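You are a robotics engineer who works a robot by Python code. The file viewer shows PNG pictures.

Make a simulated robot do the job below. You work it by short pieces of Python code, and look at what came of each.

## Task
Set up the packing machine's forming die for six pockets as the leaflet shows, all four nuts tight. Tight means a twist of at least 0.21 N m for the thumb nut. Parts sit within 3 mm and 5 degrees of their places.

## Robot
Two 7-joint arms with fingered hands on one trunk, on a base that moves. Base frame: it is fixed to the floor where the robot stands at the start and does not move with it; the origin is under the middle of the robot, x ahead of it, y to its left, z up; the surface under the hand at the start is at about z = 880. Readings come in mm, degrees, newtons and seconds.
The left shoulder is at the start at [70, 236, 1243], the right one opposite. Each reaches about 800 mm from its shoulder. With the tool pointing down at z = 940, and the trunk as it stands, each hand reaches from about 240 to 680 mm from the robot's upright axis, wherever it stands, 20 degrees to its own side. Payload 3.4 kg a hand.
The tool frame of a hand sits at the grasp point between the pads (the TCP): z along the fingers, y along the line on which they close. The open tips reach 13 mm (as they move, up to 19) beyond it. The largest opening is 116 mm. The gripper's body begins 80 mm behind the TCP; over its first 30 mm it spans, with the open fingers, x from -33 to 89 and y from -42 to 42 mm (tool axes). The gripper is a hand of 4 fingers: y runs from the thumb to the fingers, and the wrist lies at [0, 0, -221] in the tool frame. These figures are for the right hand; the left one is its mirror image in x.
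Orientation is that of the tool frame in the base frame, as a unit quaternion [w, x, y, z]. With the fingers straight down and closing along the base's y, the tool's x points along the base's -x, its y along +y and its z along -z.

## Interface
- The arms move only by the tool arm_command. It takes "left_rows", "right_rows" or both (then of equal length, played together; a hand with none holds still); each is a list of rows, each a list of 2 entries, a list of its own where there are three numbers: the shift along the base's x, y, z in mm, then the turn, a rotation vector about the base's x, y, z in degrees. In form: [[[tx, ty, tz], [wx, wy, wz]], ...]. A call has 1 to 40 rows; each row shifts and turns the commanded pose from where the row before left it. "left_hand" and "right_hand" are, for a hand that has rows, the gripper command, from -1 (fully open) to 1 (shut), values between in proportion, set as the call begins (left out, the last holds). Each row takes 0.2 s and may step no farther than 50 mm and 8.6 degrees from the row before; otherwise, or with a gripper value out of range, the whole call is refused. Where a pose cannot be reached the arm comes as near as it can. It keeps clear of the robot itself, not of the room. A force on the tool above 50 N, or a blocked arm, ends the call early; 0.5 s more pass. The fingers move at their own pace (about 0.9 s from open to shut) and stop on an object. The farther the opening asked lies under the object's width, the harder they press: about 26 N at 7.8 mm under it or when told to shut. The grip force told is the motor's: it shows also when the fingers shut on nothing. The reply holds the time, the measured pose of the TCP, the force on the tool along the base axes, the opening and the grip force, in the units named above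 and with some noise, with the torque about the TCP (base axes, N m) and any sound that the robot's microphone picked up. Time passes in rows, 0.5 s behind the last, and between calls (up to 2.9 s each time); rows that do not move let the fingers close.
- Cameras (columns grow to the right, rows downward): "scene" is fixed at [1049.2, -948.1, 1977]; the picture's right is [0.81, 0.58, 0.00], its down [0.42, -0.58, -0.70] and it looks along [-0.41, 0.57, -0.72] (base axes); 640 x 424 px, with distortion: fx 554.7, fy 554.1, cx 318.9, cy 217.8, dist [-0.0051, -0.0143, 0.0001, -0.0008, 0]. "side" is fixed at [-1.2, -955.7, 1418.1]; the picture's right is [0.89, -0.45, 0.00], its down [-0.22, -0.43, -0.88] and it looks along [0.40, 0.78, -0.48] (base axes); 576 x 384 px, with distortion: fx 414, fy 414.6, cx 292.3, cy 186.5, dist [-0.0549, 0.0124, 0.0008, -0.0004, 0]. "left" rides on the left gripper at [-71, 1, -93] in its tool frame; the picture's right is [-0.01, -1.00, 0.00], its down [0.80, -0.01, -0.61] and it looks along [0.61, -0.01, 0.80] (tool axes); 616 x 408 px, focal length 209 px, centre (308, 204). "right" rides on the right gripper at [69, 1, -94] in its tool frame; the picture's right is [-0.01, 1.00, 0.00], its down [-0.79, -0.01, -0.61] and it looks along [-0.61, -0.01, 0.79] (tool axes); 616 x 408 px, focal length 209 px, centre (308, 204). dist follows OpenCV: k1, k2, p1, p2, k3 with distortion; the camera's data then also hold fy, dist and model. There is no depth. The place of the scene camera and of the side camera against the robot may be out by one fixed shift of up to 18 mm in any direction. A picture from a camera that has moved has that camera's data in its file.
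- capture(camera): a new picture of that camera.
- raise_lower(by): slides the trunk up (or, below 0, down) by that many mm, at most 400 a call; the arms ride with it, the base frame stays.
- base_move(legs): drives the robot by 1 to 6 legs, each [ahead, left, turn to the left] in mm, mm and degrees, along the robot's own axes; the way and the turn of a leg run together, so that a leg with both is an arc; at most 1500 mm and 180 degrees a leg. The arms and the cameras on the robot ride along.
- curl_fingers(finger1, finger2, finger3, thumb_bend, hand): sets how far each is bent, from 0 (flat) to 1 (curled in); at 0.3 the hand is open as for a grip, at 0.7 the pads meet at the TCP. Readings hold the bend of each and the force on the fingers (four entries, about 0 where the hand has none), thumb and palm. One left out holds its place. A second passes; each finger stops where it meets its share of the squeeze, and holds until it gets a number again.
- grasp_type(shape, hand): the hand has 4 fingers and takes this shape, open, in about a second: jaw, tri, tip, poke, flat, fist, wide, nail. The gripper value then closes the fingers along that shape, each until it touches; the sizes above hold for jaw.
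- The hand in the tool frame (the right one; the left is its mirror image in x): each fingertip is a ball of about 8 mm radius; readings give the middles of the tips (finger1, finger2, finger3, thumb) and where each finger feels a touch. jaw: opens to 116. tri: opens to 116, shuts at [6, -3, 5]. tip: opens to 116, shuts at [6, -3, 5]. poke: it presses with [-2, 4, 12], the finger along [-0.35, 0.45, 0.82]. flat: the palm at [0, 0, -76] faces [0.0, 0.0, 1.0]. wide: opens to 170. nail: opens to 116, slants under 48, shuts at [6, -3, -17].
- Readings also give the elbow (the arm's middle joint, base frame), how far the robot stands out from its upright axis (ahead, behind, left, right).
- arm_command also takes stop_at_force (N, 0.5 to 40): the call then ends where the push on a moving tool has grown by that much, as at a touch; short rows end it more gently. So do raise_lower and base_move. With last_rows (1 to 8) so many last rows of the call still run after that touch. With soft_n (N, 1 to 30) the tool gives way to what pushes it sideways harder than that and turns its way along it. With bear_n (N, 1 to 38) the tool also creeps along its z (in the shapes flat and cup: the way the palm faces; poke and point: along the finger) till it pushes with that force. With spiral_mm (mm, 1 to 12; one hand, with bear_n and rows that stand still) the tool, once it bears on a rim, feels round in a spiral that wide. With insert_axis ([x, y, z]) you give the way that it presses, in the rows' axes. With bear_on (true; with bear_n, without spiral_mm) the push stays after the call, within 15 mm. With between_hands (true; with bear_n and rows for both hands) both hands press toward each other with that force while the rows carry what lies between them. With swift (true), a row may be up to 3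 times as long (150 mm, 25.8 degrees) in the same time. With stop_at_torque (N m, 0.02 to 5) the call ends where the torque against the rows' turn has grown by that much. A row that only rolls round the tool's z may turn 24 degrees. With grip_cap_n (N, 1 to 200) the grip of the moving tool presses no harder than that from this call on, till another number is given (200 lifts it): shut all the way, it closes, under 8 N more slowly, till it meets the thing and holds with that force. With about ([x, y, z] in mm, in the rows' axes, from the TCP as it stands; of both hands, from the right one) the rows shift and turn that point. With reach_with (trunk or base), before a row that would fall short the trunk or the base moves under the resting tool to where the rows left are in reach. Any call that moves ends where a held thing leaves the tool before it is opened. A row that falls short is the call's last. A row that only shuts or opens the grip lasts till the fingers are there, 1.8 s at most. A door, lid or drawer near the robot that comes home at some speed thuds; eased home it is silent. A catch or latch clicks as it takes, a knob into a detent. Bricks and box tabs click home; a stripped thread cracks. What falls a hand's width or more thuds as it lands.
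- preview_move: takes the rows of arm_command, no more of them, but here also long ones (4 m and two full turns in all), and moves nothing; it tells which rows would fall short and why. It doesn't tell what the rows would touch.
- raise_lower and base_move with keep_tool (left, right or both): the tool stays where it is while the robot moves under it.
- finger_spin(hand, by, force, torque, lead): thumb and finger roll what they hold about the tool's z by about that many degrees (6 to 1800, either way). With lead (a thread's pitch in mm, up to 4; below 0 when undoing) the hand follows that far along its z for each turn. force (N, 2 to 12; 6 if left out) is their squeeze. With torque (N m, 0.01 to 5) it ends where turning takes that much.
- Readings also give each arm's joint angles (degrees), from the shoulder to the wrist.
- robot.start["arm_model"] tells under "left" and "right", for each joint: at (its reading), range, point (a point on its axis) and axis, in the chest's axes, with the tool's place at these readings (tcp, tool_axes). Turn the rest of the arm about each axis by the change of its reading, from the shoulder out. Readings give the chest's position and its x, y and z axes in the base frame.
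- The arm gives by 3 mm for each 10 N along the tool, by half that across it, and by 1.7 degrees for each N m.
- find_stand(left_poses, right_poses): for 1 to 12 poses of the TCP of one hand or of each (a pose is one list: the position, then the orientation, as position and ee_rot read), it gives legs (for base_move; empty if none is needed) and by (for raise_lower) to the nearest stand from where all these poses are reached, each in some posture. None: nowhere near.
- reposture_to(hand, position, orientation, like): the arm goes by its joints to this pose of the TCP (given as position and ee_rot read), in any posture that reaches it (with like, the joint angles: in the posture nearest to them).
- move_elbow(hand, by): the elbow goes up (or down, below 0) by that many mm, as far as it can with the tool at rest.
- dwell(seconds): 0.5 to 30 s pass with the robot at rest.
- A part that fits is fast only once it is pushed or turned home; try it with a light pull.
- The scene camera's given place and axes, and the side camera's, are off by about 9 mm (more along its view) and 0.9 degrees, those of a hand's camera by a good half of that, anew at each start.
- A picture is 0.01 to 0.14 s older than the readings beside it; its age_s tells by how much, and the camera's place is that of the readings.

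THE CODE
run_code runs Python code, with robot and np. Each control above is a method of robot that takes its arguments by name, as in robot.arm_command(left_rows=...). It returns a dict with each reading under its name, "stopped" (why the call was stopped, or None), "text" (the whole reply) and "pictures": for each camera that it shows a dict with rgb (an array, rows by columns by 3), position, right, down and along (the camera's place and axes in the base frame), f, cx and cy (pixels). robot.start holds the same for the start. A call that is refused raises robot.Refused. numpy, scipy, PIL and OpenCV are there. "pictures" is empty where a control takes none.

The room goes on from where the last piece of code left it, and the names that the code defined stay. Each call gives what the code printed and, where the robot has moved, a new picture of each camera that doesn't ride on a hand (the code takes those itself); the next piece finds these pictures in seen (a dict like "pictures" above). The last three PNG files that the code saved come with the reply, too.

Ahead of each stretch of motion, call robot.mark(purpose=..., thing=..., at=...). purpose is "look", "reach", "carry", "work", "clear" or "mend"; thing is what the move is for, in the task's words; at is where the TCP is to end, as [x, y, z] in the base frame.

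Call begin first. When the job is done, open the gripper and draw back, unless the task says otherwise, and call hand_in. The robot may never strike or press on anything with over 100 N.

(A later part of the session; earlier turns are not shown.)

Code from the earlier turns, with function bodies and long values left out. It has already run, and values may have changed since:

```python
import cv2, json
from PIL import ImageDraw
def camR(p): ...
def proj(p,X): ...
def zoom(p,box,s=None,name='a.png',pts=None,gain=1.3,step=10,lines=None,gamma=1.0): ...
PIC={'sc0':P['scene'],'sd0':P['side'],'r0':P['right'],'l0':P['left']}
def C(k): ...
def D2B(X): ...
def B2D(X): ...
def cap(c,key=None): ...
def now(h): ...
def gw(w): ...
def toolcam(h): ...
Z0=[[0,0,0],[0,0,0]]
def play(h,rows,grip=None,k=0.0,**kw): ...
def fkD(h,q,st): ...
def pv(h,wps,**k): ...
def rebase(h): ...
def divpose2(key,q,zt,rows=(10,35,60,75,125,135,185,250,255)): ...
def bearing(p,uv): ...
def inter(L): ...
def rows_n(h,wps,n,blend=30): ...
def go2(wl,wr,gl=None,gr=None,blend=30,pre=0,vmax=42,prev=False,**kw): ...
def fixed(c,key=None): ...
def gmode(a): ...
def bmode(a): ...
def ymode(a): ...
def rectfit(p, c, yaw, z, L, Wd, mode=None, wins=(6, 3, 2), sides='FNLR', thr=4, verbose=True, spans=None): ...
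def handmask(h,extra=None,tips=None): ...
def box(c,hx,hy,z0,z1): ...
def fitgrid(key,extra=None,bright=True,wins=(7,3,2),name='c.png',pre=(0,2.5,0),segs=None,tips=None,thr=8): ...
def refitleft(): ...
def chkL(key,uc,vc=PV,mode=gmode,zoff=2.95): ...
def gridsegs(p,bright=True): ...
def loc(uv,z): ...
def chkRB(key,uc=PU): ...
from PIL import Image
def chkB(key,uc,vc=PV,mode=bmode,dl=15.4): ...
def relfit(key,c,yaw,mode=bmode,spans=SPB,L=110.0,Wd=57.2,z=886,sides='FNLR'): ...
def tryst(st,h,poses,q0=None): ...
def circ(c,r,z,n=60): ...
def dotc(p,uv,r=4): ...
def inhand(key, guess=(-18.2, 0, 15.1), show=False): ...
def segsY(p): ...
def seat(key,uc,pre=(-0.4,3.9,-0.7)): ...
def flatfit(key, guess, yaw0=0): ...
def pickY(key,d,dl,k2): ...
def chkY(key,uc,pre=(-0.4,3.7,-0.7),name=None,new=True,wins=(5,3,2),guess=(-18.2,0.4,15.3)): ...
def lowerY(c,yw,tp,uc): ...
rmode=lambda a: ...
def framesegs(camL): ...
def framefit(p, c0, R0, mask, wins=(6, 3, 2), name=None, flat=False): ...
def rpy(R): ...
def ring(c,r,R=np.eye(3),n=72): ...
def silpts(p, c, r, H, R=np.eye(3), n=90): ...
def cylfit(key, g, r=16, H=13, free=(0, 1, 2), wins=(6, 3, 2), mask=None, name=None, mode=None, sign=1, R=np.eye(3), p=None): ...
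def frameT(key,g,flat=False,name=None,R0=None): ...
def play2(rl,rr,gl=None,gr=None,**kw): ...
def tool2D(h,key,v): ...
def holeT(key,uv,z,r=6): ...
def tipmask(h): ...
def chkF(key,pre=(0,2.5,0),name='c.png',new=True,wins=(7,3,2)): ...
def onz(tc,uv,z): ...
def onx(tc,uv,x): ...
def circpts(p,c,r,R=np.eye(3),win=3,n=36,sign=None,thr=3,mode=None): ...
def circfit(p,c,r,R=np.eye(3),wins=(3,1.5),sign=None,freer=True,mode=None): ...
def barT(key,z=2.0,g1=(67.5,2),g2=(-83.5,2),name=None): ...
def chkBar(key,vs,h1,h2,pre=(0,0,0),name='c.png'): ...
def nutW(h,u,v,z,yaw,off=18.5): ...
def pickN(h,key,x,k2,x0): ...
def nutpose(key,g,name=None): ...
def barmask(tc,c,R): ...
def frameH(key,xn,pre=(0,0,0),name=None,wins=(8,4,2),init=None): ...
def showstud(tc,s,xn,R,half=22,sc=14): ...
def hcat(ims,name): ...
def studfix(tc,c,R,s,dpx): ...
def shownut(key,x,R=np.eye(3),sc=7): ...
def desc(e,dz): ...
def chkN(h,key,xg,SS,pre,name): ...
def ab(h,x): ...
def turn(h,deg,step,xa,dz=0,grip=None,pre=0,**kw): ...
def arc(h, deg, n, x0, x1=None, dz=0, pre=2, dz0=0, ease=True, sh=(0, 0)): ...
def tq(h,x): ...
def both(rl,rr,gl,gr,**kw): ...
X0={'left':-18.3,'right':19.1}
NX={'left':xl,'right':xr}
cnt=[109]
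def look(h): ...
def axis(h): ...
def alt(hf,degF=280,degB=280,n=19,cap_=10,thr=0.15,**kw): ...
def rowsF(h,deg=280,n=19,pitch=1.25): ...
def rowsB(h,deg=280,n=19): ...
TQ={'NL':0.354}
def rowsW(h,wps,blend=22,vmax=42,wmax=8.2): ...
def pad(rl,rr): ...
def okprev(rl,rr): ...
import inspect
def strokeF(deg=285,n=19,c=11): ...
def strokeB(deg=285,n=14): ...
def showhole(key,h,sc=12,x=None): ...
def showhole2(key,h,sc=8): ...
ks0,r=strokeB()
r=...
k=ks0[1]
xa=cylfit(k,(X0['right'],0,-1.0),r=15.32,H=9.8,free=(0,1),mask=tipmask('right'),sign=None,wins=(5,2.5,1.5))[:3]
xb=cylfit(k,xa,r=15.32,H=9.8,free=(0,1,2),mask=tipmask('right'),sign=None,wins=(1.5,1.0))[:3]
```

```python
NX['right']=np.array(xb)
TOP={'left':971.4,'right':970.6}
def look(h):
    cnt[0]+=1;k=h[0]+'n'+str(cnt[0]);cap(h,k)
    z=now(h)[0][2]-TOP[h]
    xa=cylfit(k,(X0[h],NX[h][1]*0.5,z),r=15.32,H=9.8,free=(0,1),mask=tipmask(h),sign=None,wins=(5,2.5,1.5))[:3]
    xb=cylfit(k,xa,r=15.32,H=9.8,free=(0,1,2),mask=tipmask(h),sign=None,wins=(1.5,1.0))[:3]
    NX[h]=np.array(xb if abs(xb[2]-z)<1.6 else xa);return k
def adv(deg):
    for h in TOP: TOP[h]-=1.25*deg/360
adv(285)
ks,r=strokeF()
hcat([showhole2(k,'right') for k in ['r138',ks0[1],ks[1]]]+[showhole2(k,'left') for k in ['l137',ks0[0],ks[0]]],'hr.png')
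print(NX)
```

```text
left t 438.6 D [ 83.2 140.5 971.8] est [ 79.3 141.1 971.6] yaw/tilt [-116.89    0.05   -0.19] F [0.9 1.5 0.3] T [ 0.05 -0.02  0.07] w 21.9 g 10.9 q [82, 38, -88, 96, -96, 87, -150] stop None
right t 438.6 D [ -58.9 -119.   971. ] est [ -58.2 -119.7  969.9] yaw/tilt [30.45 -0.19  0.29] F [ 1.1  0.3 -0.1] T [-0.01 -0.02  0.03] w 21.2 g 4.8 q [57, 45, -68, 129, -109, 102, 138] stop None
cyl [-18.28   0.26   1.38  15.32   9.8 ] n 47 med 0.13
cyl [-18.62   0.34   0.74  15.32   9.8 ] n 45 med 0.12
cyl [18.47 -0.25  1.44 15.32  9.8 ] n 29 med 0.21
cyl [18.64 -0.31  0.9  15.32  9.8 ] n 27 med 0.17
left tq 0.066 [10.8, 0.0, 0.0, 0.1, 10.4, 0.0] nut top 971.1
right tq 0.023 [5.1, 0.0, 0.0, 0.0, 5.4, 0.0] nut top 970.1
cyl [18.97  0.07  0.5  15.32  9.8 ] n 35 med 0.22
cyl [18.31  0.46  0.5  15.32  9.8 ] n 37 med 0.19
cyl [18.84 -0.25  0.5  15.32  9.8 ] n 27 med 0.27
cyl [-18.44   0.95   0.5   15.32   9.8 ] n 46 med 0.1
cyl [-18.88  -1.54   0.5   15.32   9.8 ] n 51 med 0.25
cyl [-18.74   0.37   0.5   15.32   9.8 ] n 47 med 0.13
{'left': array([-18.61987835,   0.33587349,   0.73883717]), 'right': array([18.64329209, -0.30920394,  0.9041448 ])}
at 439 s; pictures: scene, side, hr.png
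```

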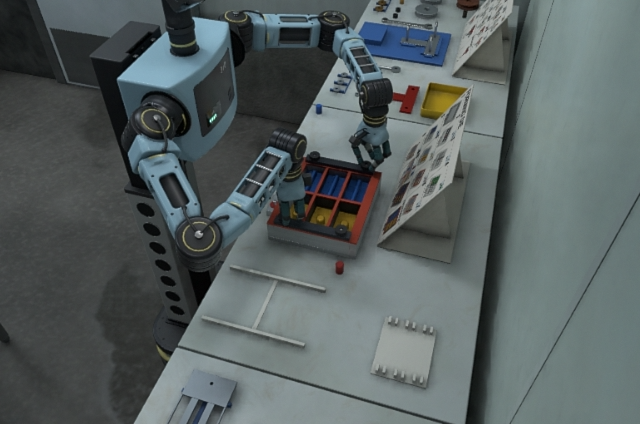

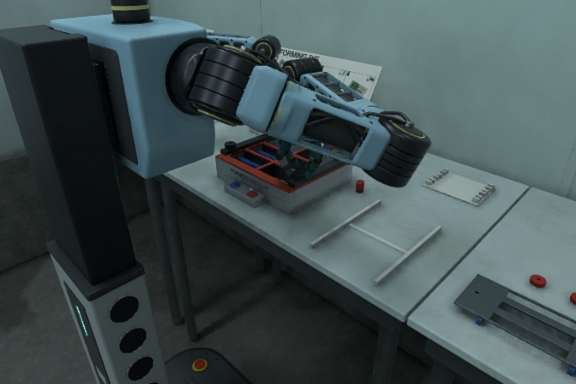

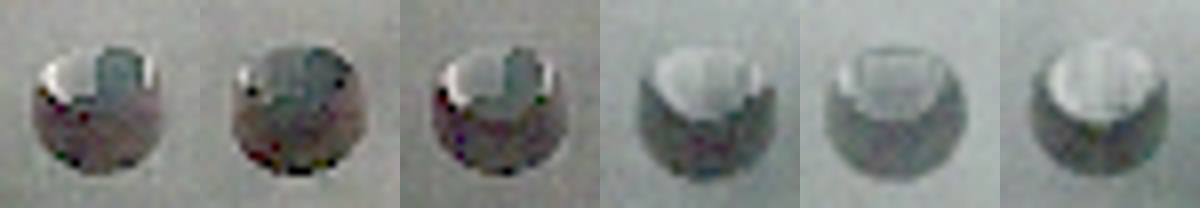

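```python
def okN(): return all(abs(NX[h][0]-X0[h])<2.5 and abs(NX[h][1])<2.5 and -1.8<NX[h][2]<3.5 for h in('left','right'))
ks0,r=strokeB()
if okN() and not r['stopped']:
    adv(285);ks,r=strokeF(c=12)
    hcat([showhole2(k,'right') for k in [ks0[1],ks[1]]]+[showhole2(k,'left') for k in [ks0[0],ks[0]]],'hr.png')
print(NX,TOP)
```

```text
left t 443.4 D [ 87.5 122.6 972.1] est [ 93.5 119.3 972.1] yaw/tilt [167.8   -0.19  -0.11] F [-0.1  0.3 -0.2] T [ 0.    0.01 -0.02] w 40.2 g 0.0 q [73, 32, -76, 91, -104, 95, 134] stop None
right t 443.4 D [ -61.4 -141.2  971.1] est [ -61.4 -141.8  971.1] yaw/tilt [-44.81   0.09   0.24] F [-0.5  0.6 -0.1] T [-0.02  0.06 -0.02] w 41.3 g 0.0 q [76, 53, -86, 132, -102, 90, -146] stop None
cyl [-17.38  -0.35   1.65  15.32   9.8 ] n 73 med 0.34
cyl [-17.78  -0.36   0.67  15.32   9.8 ] n 72 med 0.25
cyl [17.92  0.14  1.53 15.32  9.8 ] n 54 med 0.23
cyl [18.36  0.22  0.67 15.32  9.8 ] n 53 med 0.15
left nut top 971.4
right nut top 970.5
left t 449.2 D [ 82.  139.6 971.5] est [ 77.9 143.6 971.7] yaw/tilt [-117.17   -0.21    0.12] F [-0.4  0.9  0.2] T [0.06 0.01 0.01] w 21.3 g 5.7 q [82, 37, -88, 95, -97, 87, -150] stop None
right t 449.2 D [ -58.3 -121.   970.4] est [ -57.7 -118.7  970.7] yaw/tilt [29.93 -0.33  0.3 ] F [-3.8 -0.7 -0.4] T [-0.03 -0.    0.04] w 20.6 g 12.5 q [57, 45, -68, 129, -109, 102, 138] stop None
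cyl [-17.45   0.11   2.05  15.32   9.8 ] n 41 med 0.12
cyl [-17.63   0.16   1.7   15.32   9.8 ] n 40 med 0.09
cyl [19.22  0.77  1.78 15.32  9.8 ] n 24 med 0.34
cyl [19.46  0.52  0.76 15.32  9.8 ] n 24 med 0.17
left tq 0.024 [9.6, 0.0, 0.1, 0.0, 10.4, 0.0] nut top 969.8
right tq 0.062 [11.9, 0.0, 0.1, 0.0, 10.4, 0.0] nut top 969.6
cyl [18.44  0.29  0.5  15.32  9.8 ] n 33 med 0.13
cyl [19.56  0.5   0.5  15.32  9.8 ] n 24 med 0.21
cyl [-17.81  -0.46   0.5   15.32   9.8 ] n 49 med 0.28
cyl [-18.3    0.37   0.5   15.32   9.8 ] n 42 med 0.14
{'left': array([-17.62846753,   0.15808804,   1.70077068]), 'right': array([19.4613345 ,  0.52367227,  0.76293409])} {'left': 969.4208333333332, 'right': 968.6208333333333}
at 449 s; pictures: scene, side, hr.png
```

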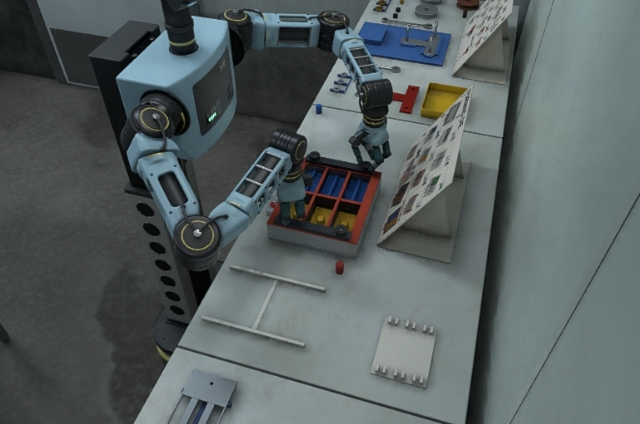

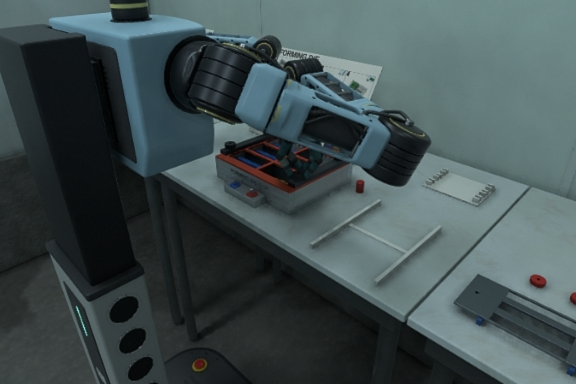

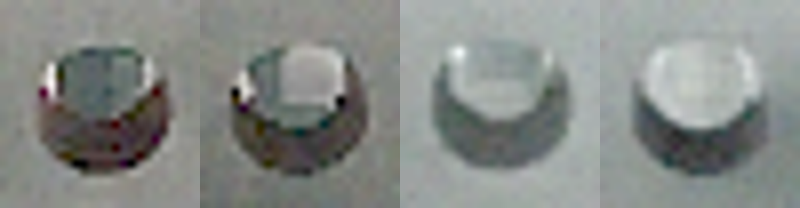

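```python
ks0,r=strokeB()
if okN() and not r['stopped']:
    adv(285);ks,r=strokeF(n=21,c=12)
    hcat([showhole2(k,'right') for k in [ks0[1],ks[1]]]+[showhole2(k,'left') for k in [ks0[0],ks[0]]],'hr.png')
print(NX,TOP)
```

```text
left t 454.1 D [ 89.1 122.4 972. ] est [ 92.6 119.3 971. ] yaw/tilt [168.08  -0.05  -0.08] F [ 0.1  0.3 -1.7] T [ 0.03 -0.01  0.01] w 40.8 g 0.0 q [74, 32, -77, 91, -104, 94, 134] stop None
right t 454.1 D [ -61.3 -141.3  970.1] est [ -62.2 -143.5  970.6] yaw/tilt [-44.9    0.19   0.26] F [-1.   0.3  1. ] T [0.02 0.02 0.  ] w 41.1 g 0.0 q [76, 53, -86, 132, -102, 89, -146] stop None
cyl [-18.07   0.72   2.6   15.32   9.8 ] n 67 med 0.46
cyl [-18.55   0.58   1.12  15.32   9.8 ] n 66 med 0.26
cyl [17.93 -0.37  1.48 15.32  9.8 ] n 48 med 0.17
cyl [18.38 -0.22  0.58 15.32  9.8 ] n 48 med 0.15
left nut top 970.9
right nut top 969.5
left t 460.2 D [ 82.2 140.2 971.1] est [ 78.6 142.8 971.3] yaw/tilt [-117.43   -0.01    0.34] F [-2.6  3.1  0. ] T [ 0.03 -0.01 -0.02] w 16.3 g 11.7 q [83, 38, -90, 95, -96, 87, -150] stop None
right t 460.2 D [ -59.2 -120.2  969.3] est [ -57.8 -119.   969.8] yaw/tilt [30.   -0.09  0.24] F [-1.3 -2.7 -1.1] T [ 0.05 -0.08  0.07] w 19.9 g 11.6 q [58, 45, -69, 129, -109, 101, 138] stop None
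cyl [-18.05   0.76   2.68  15.32   9.8 ] n 40 med 0.09
cyl [-18.37   0.84   2.08  15.32   9.8 ] n 41 med 0.11
cyl [18.91  0.33  1.68 15.32  9.8 ] n 23 med 0.19
cyl [18.8   0.4   2.04 15.32  9.8 ] n 23 med 0.17
left tq 0.049 [12.4, 0.0, 0.0, 0.0, 15.6, 0.0] nut top 969.0
right tq 0.037 [9.6, 0.1, 0.1, 0.1, 11.5, 0.1] nut top 967.3
cyl [18.43 -0.18  0.5  15.32  9.8 ] n 36 med 0.12
cyl [19.24  0.28  0.5  15.32  9.8 ] n 24 med 0.33
cyl [-18.73   0.36   0.5   15.32   9.8 ] n 45 med 0.33
cyl [-19.19   1.11   0.5   15.32   9.8 ] n 43 med 0.32
{'left': array([-18.36713996,   0.8380859 ,   2.07669139]), 'right': array([18.80411685,  0.39955406,  2.03658378])} {'left': 968.4312499999999, 'right': 967.6312499999999}
at 460 s; pictures: scene, side, hr.png
```

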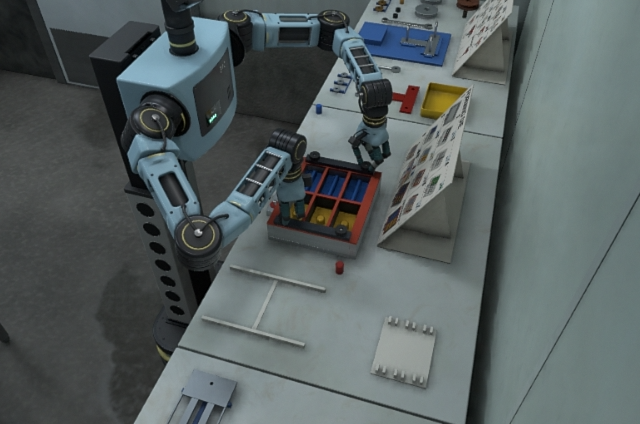

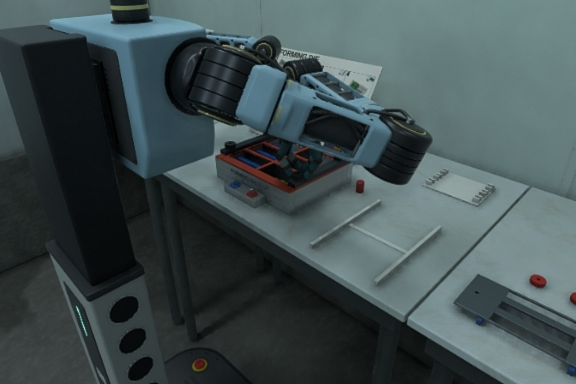

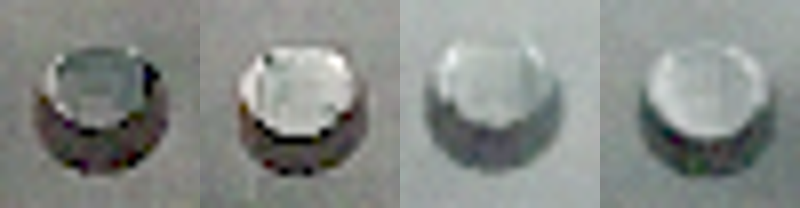

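```python
ks0,r=strokeB()
if okN() and not r['stopped']:
    adv(130);ks,r=strokeF(n=27,c=12)
    print(r['stopped'])
    hcat([showhole2(k,'right') for k in [ks0[1],ks[1]]]+[showhole2(k,'left') for k in [ks0[0],ks[0]]],'hr.png')
print(NX,TOP)
```

```text
left t 465.3 D [ 90.6 121.  971. ] est [ 92.9 118.9 970.3] yaw/tilt [167.79  -0.13  -0.19] F [-0.4  0.3 -1. ] T [-0.02  0.01 -0.02] w 41.3 g 0.1 q [73, 32, -77, 90, -104, 94, 134] stop None
right t 465.3 D [ -59.7 -142.6  969.5] est [ -62.4 -142.5  968.5] yaw/tilt [-44.95  -0.27   0.16] F [-0.5 -0.8  0.5] T [ 0.04  0.01 -0.02] w 41.4 g 0.1 q [76, 53, -87, 131, -102, 89, -147] stop None
cyl [-19.24  -0.8    2.52  15.32   9.8 ] n 63 med 0.34
cyl [-19.6   -0.81   1.38  15.32   9.8 ] n 62 med 0.24
cyl [19.54 -0.35  1.87 15.32  9.8 ] n 65 med 0.2
cyl [19.53 -0.37  1.88 15.32  9.8 ] n 60 med 0.17
left nut top 969.6
right nut top 967.6
left t 469.2 D [ 59.5 117.6 970.2] est [ 59.5 117.6 970.2] yaw/tilt [33.94 -0.09 -0.  ] F [0.6 0.9 0.2] T [-0.01  0.03  0.1 ] w 20.7 g 11.9 q [77, 36, -84, 100, -100, 90, 7] stop stopped in row 17 (left hand): the torque grew by the amount asked; the commanded pose is now the measured one
    stopped in row 17 (left hand) the torque grew by the amount asked; the commanded pose is now the measured one
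right t 469.2 D [ -91.4 -130.1  969.1] est [ -91.4 -130.1  969.1] yaw/tilt [-178.96   -0.39   -0.15] F [ 1.4 -2.7  0. ] T [-0.03 -0.01  0.05] w 22.0 g 12.3 q [67, 51, -80, 136, -105, 95, -7] stop stopped in row 17 (left hand): the torque grew by the amount asked; the commanded pose is now the measured one
    stopped in row 17 (left hand) the torque grew by the amount asked; the commanded pose is now the measured one
cyl [-18.82   0.49   2.17  15.32   9.8 ] n 42 med 0.24
cyl [-19.02   0.59   1.62  15.32   9.8 ] n 42 med 0.19
cyl [17.52  0.67  1.95 15.32  9.8 ] n 56 med 0.37
cyl [17.95  0.49  0.79 15.32  9.8 ] n 56 med 0.14
left tq 0.093 [12.0, 0.0, 0.0, 0.0, 12.4, 0.0] nut top 968.5
right tq 0.097 [12.6, 0.0, 0.0, 0.0, 10.8, 0.0] nut top 968.3
stopped in row 17 (left hand): the torque grew by the amount asked; the commanded pose is now the measured one
cyl [20.21  0.16  0.5  15.32  9.8 ] n 42 med 0.25
cyl [18.07  0.47  0.5  15.32  9.8 ] n 56 med 0.2
cyl [-19.81  -0.92   0.5   15.32   9.8 ] n 46 med 0.37
cyl [-19.42   0.74   0.5   15.32   9.8 ] n 43 med 0.31
{'left': array([-19.02281023,   0.59498739,   1.61821695]), 'right': array([17.94807385,  0.49315651,  0.79240408])} {'left': 967.979861111111, 'right': 967.179861111111}
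at 469 s; pictures: scene, side, hr.png
```

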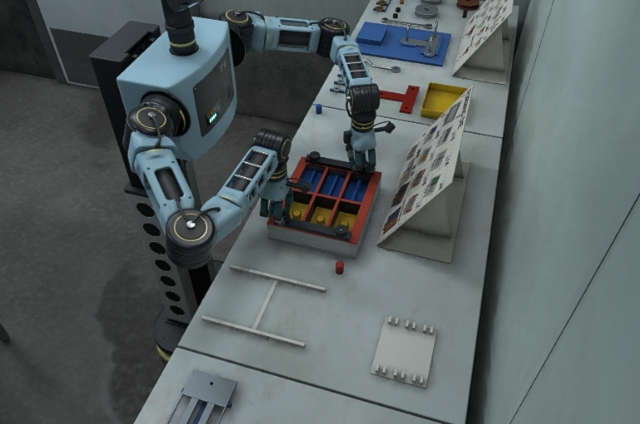

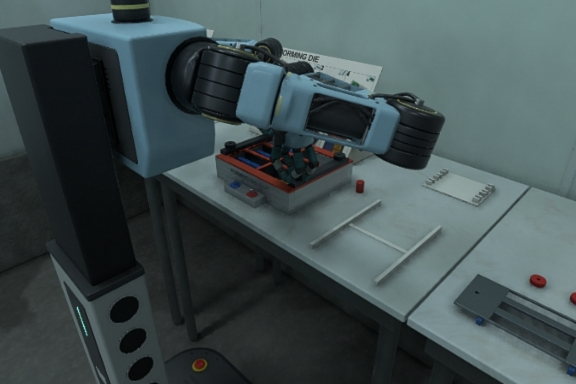

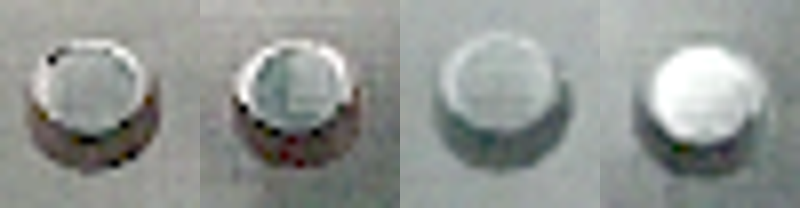

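```python
h='left'
robot.mark(purpose="work",thing="far-left thumb nut",at=[float(x) for x in now(h)[0]])
r=play(h,arc(h,-32,10,axis(h),dz=-0.1,pre=2,ease=False)+[Z0,Z0],grip=gw(4),grip_cap_n=22,stop_at_torque=0.34)
print(tq(h,axis(h)),r[h+'_finger forces'],r.get(h+'_mean force'),r[h+'_wrist_torque'],r.get('sound'),tq('right',axis('right')))
k=look(h);print(NX[h])
```

```text
left t 474.3 D [ 57.1 127.1 970.3] est [ 55.7 127.8 970.1] yaw/tilt [2.14 0.26 0.29] F [ 1.2 -2.7  0.4] T [-0.01 -0.03  0.31] w 19.0 g 21.8 q [78, 38, -85, 102, -100, 90, -24] stop None
0.365 [22.6, 0.0, 0.1, 0.1, 25.6, 0.1] [1.97, -2.22, 0.45] [0.0, -0.03, 0.31] None 0.128
cyl [-18.56   0.74   2.35  15.32   9.8 ] n 41 med 0.25
cyl [-19.17   0.66   1.24  15.32   9.8 ] n 42 med 0.14
[-19.1668793    0.66337211   1.23874918]
at 474 s; pictures: scene, side
```

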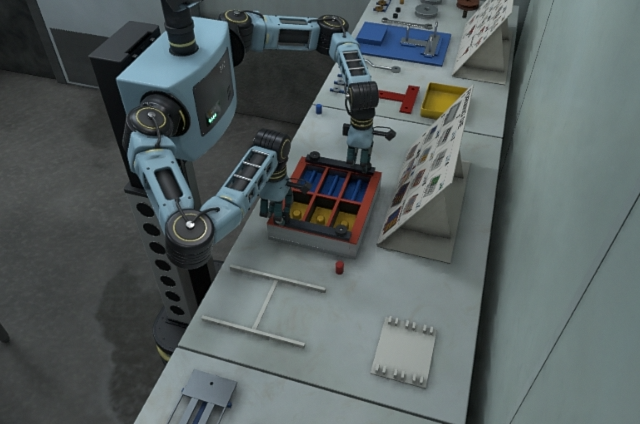

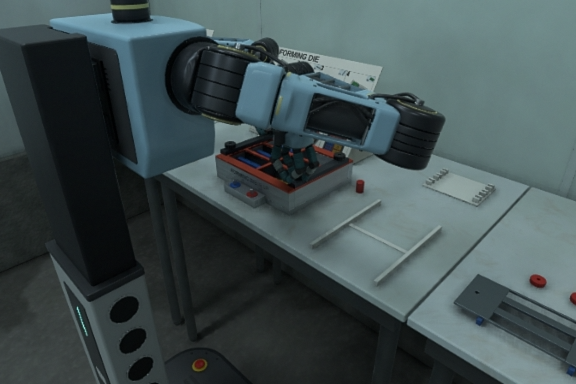

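```python
TQ['FL']=0.365
h='right'
robot.mark(purpose="work",thing="near-right thumb nut",at=[float(x) for x in now(h)[0]])
r=play(h,arc(h,-32,10,axis(h),dz=-0.1,pre=2,ease=False)+[Z0,Z0],grip=gw(4),grip_cap_n=22,stop_at_torque=0.34)
print(tq(h,axis(h)),r[h+'_finger forces'],r.get(h+'_mean force'),r[h+'_wrist_torque'],r.get('sound'),tq('left',axis('left')))
k=look(h);print(NX[h])
```

```text
right t 478.2 D [ -88.9 -122.6  969.2] est [ -88.6 -120.7  969. ] yaw/tilt [149.5   -0.3    0.08] F [-0.9 -2.4  0.2] T [-0.    0.03  0.33] w 20.5 g 22.3 q [65, 48, -78, 135, -106, 97, 25] stop None
0.374 [24.3, 0.0, 0.0, 0.1, 23.2, 0.1] [-0.14, -2.53, 0.15] [-0.01, 0.03, 0.33] None 0.319
cyl [17.52  0.12  2.04 15.32  9.8 ] n 43 med 0.35
cyl [18.03  0.22  0.42 15.32  9.8 ] n 43 med 0.13
[17.51705003  0.12456192  2.04361213]
at 478 s; pictures: scene, side
```

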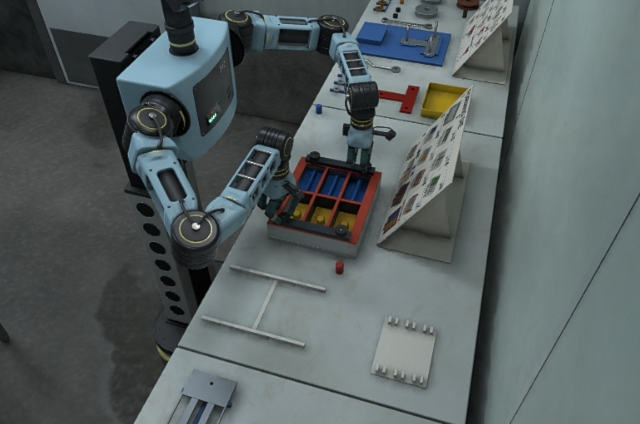

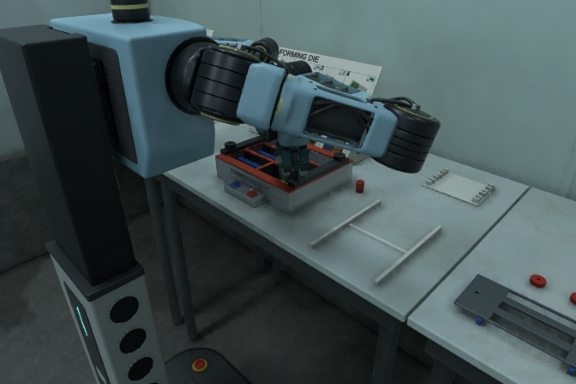

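```python
TQ['NR']=0.374
import os
print(list(PIC.keys()))
print(sorted([(round(os.path.getmtime(f))%100000,f) for f in os.listdir('.') if f.endswith('.png')]))
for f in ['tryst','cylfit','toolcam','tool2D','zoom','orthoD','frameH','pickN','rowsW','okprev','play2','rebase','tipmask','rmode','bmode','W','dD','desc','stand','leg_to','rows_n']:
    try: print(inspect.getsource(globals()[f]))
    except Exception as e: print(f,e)
```

```text
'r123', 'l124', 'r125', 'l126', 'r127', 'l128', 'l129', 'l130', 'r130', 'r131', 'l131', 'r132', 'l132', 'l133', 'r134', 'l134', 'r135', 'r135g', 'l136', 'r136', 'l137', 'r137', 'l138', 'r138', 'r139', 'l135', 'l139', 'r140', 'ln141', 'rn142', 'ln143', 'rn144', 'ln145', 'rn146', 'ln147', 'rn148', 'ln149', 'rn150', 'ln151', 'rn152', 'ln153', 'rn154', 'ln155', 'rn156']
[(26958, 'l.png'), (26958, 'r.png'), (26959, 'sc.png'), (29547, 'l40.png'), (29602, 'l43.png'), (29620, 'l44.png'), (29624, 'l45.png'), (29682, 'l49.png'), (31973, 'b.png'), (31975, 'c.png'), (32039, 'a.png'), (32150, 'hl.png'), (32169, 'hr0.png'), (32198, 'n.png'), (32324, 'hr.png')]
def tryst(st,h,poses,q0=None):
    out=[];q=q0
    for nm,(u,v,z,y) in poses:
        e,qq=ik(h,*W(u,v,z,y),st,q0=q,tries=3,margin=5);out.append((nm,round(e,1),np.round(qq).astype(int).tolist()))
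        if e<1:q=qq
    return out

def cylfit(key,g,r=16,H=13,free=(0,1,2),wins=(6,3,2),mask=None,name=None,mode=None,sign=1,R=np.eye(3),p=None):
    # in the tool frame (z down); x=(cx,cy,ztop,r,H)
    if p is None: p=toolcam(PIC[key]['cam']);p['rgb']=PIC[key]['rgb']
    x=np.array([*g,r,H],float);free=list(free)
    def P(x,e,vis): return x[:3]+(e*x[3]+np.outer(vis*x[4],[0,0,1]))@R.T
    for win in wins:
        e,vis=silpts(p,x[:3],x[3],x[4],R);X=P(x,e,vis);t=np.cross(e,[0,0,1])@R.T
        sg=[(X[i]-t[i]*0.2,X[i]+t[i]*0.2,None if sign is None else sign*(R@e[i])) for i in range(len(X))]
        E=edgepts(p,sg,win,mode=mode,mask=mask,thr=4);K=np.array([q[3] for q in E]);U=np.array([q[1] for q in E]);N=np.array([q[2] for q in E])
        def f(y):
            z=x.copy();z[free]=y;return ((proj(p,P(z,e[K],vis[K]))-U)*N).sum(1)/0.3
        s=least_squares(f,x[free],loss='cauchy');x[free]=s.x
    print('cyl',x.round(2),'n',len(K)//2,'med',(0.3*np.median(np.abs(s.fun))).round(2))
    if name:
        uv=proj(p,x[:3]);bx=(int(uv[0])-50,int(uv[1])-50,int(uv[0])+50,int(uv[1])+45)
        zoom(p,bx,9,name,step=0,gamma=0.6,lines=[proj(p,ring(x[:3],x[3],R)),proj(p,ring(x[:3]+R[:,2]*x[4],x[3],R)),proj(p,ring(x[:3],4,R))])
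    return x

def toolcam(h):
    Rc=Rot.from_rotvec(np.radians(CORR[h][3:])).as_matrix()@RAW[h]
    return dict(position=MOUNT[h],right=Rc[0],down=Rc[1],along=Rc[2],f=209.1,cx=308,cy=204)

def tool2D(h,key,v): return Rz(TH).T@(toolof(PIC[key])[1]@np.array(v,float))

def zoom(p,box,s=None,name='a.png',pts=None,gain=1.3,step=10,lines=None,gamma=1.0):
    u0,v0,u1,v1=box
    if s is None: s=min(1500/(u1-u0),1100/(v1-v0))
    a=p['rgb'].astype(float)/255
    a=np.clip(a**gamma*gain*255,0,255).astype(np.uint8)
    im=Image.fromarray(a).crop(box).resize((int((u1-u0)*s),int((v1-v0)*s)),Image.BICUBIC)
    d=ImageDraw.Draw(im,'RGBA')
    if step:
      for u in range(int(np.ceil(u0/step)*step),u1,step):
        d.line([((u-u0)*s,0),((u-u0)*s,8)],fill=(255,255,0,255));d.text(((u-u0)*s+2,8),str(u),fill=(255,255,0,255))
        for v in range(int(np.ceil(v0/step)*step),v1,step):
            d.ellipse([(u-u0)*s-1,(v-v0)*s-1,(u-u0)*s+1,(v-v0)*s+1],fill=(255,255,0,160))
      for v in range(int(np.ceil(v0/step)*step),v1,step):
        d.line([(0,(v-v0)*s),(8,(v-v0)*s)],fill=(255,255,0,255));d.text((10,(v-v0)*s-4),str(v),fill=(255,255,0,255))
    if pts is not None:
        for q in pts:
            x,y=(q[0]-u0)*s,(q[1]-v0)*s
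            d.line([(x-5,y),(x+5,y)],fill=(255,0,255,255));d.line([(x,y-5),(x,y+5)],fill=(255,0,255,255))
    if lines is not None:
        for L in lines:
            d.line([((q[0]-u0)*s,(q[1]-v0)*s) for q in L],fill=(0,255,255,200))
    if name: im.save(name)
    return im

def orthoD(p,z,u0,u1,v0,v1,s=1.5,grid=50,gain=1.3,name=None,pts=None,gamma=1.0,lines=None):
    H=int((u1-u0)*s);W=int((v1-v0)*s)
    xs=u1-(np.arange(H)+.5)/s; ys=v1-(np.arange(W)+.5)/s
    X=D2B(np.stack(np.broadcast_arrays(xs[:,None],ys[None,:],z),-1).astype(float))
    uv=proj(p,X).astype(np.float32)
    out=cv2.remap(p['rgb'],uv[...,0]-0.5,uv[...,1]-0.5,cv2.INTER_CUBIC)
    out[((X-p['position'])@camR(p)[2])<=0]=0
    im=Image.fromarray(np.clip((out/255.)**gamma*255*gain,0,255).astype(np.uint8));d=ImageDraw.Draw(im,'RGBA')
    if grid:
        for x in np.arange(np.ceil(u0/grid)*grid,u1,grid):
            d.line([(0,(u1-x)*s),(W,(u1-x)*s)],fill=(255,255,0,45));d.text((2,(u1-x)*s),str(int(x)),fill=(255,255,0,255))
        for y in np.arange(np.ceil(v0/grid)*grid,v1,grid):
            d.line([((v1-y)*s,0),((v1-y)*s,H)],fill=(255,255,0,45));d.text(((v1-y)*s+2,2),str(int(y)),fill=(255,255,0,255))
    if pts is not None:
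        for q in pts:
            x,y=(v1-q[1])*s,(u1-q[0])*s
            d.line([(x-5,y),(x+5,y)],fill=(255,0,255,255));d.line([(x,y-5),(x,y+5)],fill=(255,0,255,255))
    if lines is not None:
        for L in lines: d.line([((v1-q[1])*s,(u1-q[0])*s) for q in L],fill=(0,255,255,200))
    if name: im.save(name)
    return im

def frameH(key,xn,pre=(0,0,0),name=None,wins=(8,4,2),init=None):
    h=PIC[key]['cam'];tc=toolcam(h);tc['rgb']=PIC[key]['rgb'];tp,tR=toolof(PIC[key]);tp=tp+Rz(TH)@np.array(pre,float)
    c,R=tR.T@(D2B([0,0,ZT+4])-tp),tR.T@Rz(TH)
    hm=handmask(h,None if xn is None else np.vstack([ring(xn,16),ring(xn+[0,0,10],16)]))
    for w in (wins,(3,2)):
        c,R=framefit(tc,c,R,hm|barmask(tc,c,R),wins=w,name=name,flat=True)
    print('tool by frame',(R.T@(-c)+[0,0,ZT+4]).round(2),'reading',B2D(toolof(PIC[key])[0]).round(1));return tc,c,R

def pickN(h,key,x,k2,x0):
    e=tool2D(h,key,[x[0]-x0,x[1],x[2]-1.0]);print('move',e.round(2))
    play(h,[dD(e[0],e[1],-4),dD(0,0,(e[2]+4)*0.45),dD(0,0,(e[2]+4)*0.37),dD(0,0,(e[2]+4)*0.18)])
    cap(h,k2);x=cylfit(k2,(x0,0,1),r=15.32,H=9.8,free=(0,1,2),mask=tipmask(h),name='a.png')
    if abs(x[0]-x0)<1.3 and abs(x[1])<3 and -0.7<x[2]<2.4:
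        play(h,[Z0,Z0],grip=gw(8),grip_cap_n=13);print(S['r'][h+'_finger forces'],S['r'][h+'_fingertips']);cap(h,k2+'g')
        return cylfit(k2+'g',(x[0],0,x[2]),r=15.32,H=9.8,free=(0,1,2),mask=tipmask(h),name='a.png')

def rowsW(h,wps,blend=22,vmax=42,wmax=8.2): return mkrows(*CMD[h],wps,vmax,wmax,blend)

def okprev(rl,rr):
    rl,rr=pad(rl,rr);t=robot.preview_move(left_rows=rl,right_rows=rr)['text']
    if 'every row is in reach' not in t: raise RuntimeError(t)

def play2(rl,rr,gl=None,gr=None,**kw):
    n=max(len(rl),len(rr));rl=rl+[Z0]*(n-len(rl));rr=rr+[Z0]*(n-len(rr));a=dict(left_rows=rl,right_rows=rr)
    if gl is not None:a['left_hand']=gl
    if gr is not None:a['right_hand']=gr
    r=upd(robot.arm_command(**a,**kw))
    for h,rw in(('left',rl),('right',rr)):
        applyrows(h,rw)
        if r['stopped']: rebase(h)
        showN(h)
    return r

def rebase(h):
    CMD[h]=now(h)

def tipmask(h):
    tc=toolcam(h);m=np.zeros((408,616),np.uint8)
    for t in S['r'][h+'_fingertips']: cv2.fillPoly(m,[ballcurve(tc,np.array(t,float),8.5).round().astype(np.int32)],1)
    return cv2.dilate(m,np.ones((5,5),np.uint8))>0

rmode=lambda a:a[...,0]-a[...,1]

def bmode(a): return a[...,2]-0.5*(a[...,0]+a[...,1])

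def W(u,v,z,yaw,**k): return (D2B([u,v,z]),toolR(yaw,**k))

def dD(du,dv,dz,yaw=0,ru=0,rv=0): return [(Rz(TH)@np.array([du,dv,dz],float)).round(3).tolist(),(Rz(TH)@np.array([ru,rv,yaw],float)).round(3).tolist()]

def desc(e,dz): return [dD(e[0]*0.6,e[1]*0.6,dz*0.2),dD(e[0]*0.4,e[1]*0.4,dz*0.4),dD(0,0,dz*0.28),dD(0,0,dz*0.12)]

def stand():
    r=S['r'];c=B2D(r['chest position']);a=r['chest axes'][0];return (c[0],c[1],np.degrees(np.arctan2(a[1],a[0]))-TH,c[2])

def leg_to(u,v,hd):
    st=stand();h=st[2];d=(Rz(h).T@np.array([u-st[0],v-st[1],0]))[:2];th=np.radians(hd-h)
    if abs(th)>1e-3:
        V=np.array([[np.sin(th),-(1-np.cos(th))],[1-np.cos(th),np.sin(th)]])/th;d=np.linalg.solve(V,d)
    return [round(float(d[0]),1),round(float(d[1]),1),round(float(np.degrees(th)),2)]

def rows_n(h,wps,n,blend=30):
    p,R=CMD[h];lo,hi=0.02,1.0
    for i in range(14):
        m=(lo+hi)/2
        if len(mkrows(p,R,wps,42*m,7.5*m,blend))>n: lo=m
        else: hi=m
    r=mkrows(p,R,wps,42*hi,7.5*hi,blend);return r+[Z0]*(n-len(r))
at 478 s; pictures: none, as the robot has not moved
```

```python
# leaflet plane: bottom edge u=163,z=879(ish) ; top u=316,z=1141 ; v -80..344
def leafP(s,t): # s along v (0=left), t from top (0) to bottom (1)
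    return D2B(np.stack([316+(163-316)*t,344+(-80-344)*s,1141+(880-1141)*t],-1))
best=[]
for k in PIC:
    try:
        p=C(k)
        X=leafP(np.array([0.55,0.95,0.95,0.55]),np.array([0.65,0.65,0.98,0.98]))
        if ((X-p['position'])@camR(p)[2]).min()<=10: continue
        uv=proj(p,X);H_,W_=p['rgb'].shape[:2]
        if (uv>0).all() and (uv[:,0]<W_).all() and (uv[:,1]<H_).all():
            best.append((round(cv2.contourArea(uv.astype(np.float32))),k))
    except Exception as e: pass
best.sort(reverse=True);print(best[:25])
def leafimg(k,s0=0,s1=1,t0=0,t1=1,w=1300):
    p=C(k);hh=int(w*(t1-t0)*303/((s1-s0)*424))
    s,t=np.meshgrid(np.linspace(s0,s1,w),np.linspace(t0,t1,hh))
    uv=proj(p,leafP(s,t)).astype(np.float32)
    return Image.fromarray(cv2.remap(p['rgb'],uv[...,0]-.5,uv[...,1]-.5,cv2.INTER_CUBIC))
for i,(a,k) in enumerate(best[:3]): leafimg(k).save(f'lf{i}.png')
```

```text
[(25695, 'l58'), (15310, 'l139'), (15293, 'ln151'), (15084, 'ln147'), (14981, 'l135'), (14946, 'ln143'), (14920, 'l138'), (14451, 'r4'), (13860, 'r125'), (13772, 'r121'), (13751, 'r117'), (13682, 'r108'), (13663, 'r113'), (10094, 'l136'), (8918, 'l120'), (8904, 'l124'), (8858, 'l116'), (8735, 'l112'), (8608, 'l108'), (8360, 'l105'), (7948, 'l104'), (7531, 'l53'), (7451, 'r134'), (7444, 'rn150'), (7435, 'rn146')]
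at 478 s; pictures: lf0.png, lf1.png, lf2.png
```

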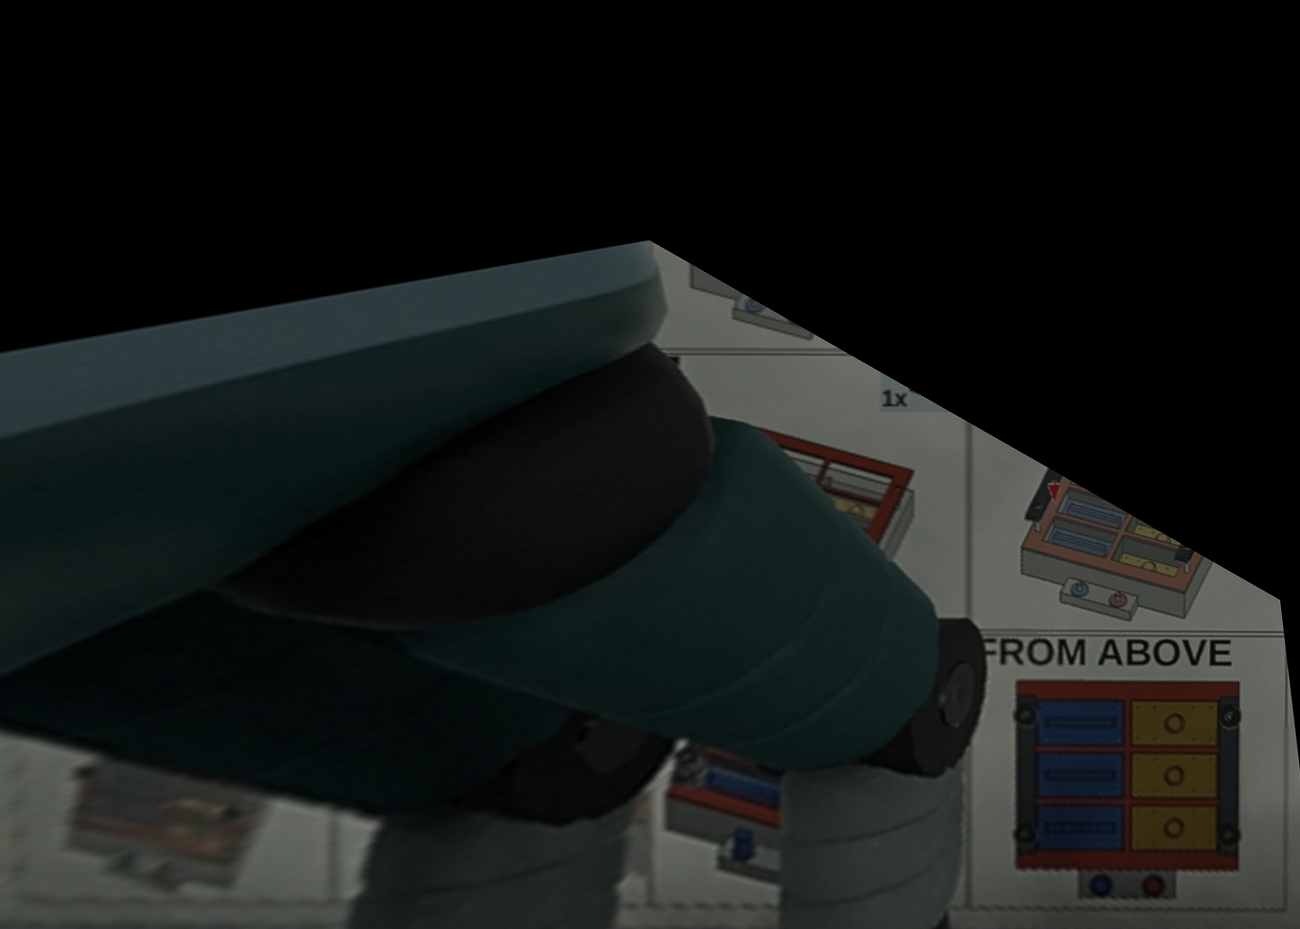

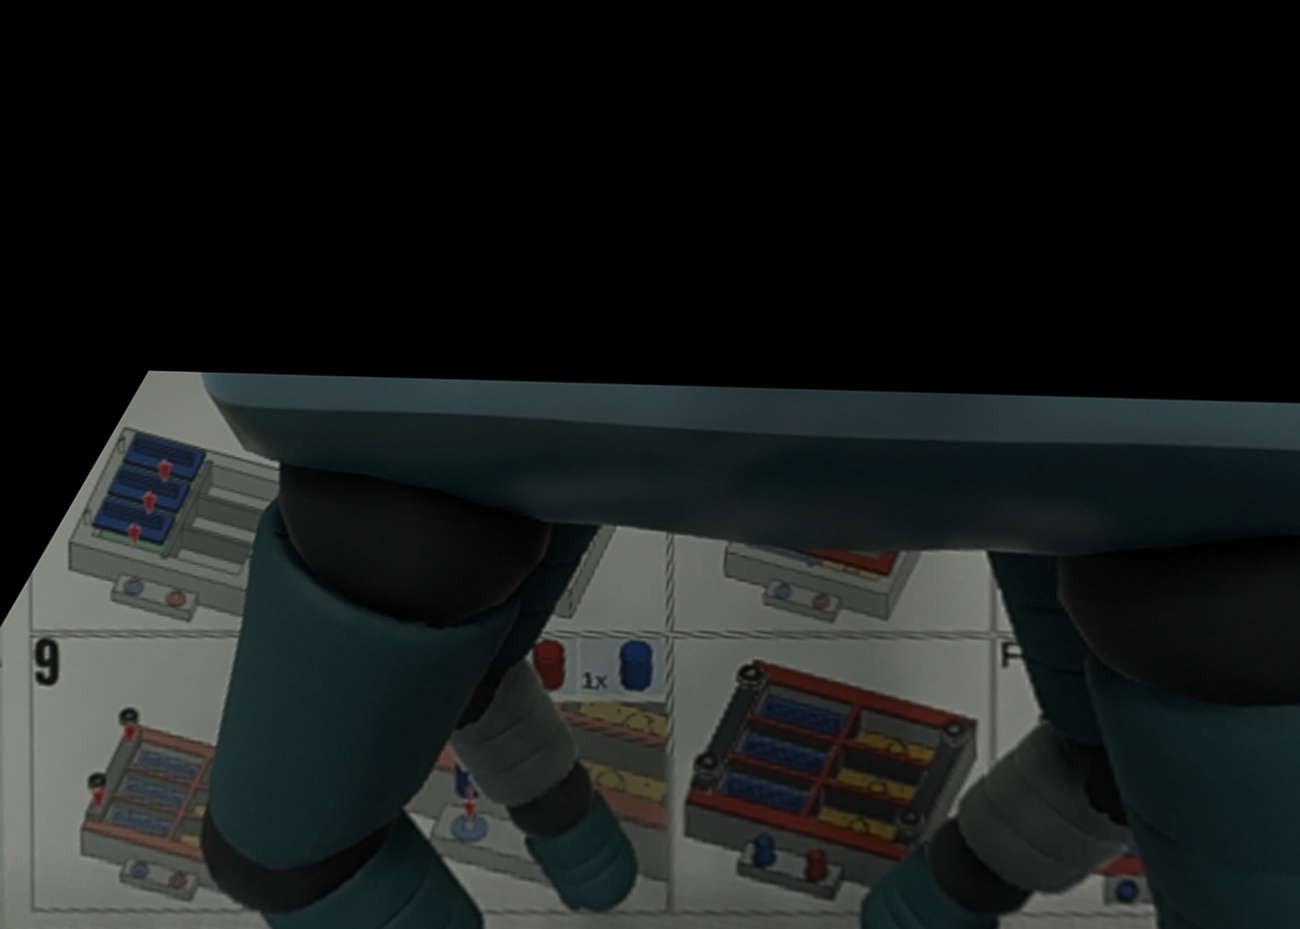

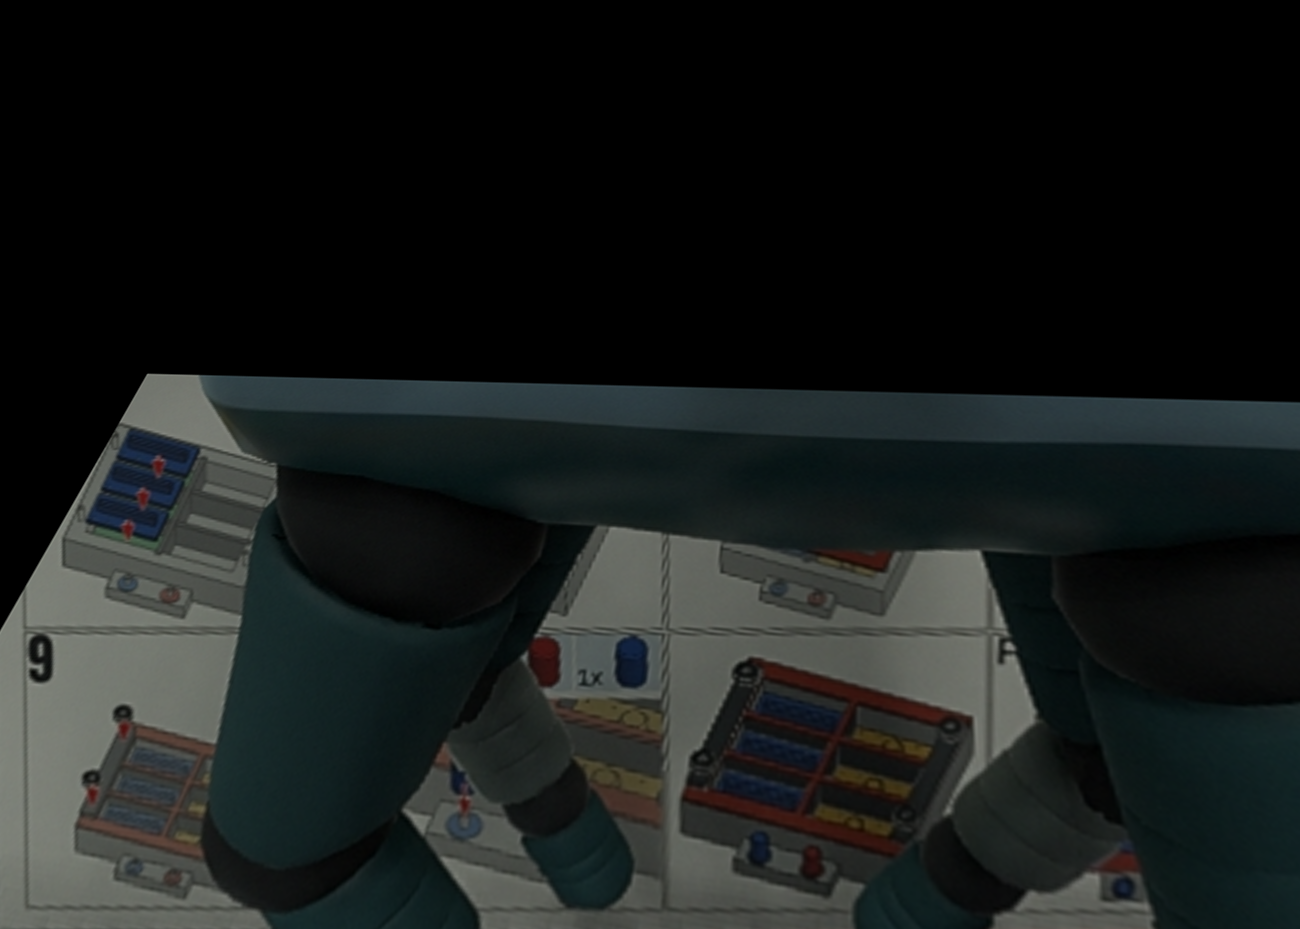

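```python
def closest(Xd,n=6):
    X=D2B(Xd);L=[]
    for k in PIC:
        try:
            p=C(k)
            d=(X-p['position'])@camR(p)[2]
            if d<20: continue
            uv=proj(p,X);H_,W_=p['rgb'].shape[:2]
            if 25<uv[0]<W_-25 and 25<uv[1]<H_-25: L.append((round(float(np.linalg.norm(X-p['position']))),k,uv.round().astype(int).tolist()))
        except Exception as e: pass
    L.sort();return L[:n]
def crops(Xd,name,n=12,half=28,skip=0):
    L=closest(Xd,n+skip)[skip:];print(L);ims=[]
    for d,k,uv in L:
        p=C(k);hh=max(8,int(half*p['f']/d*1.15))
        im=zoom(p,(uv[0]-hh,uv[1]-hh,uv[0]+hh,uv[1]+hh),125/hh,None,step=0,gamma=0.7);ImageDraw.Draw(im).text((3,3),k,fill=(255,255,0));ims.append(im.resize((250,250)))
    W_=Image.new('RGB',(1500,250*((len(ims)+5)//6)))
    for i,im in enumerate(ims): W_.paste(im,(250*(i%6),250*(i//6)))
    W_.save(name)
crops([90,-189.6,895],'a.png',18);crops([-164.3,451.6,895],'b.png',12);crops([-140,-33.6,905],'c.png',24)
```

```text
[(146, 'r102g', [104, 173]), (147, 'r102', [103, 171]), (168, 'r101', [145, 145]), (176, 'r131', [374, 45]), (181, 'r127', [389, 81]), (187, 'r113', [233, 123]), (187, 'r121', [233, 124]), (187, 'r125', [234, 124]), (188, 'r117', [233, 123]), (189, 'r108', [232, 122]), (202, 'r123', [301, 187]), (203, 'r119', [301, 186]), (203, 'r130', [302, 187]), (204, 'r107', [303, 185]), (204, 'r111', [300, 187]), (205, 'r115', [301, 185]), (215, 'r104', [303, 179]), (234, 'r45', [381, 305])]
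[(153, 'l38', [78, 156]), (160, 'l37', [101, 149]), (283, 'l20', [43, 155]), (285, 'l29', [42, 158]), (329, 'r90', [37, 315]), (329, 'r91', [35, 316]), (333, 'r89', [88, 272]), (344, 'l55', [168, 337]), (344, 'l56', [168, 337]), (351, 'l54', [175, 322]), (396, 'l126', [35, 234]), (401, 'l118', [518, 267])]
[(167, 'r14', [501, 119]), (170, 'l75', [406, 170]), (177, 'l73', [404, 172]), (179, 'l74', [403, 162]), (186, 'l71', [397, 164]), (186, 'l72', [398, 166]), (188, 'l70', [397, 160]), (191, 'l76', [395, 159]), (201, 'r88', [541, 114]), (203, 'rn150', [470, 110]), (204, 'rn142', [467, 110]), (204, 'rn146', [470, 109]), (205, 'r134', [470, 110]), (206, 'r13', [451, 102]), (206, 'r138', [467, 111]), (208, 'l66', [495, 177]), (209, 'r12', [451, 101]), (215, 'l49', [228, 249]), (217, 'rn154', [207, 197]), (220, 'l65', [479, 165]), (221, 'r87', [504, 104]), (222, 'r86', [502, 101]), (224, 'l64', [480, 162]), (225, 'l67', [473, 164])]
at 478 s; pictures: a.png, b.png, c.png
```

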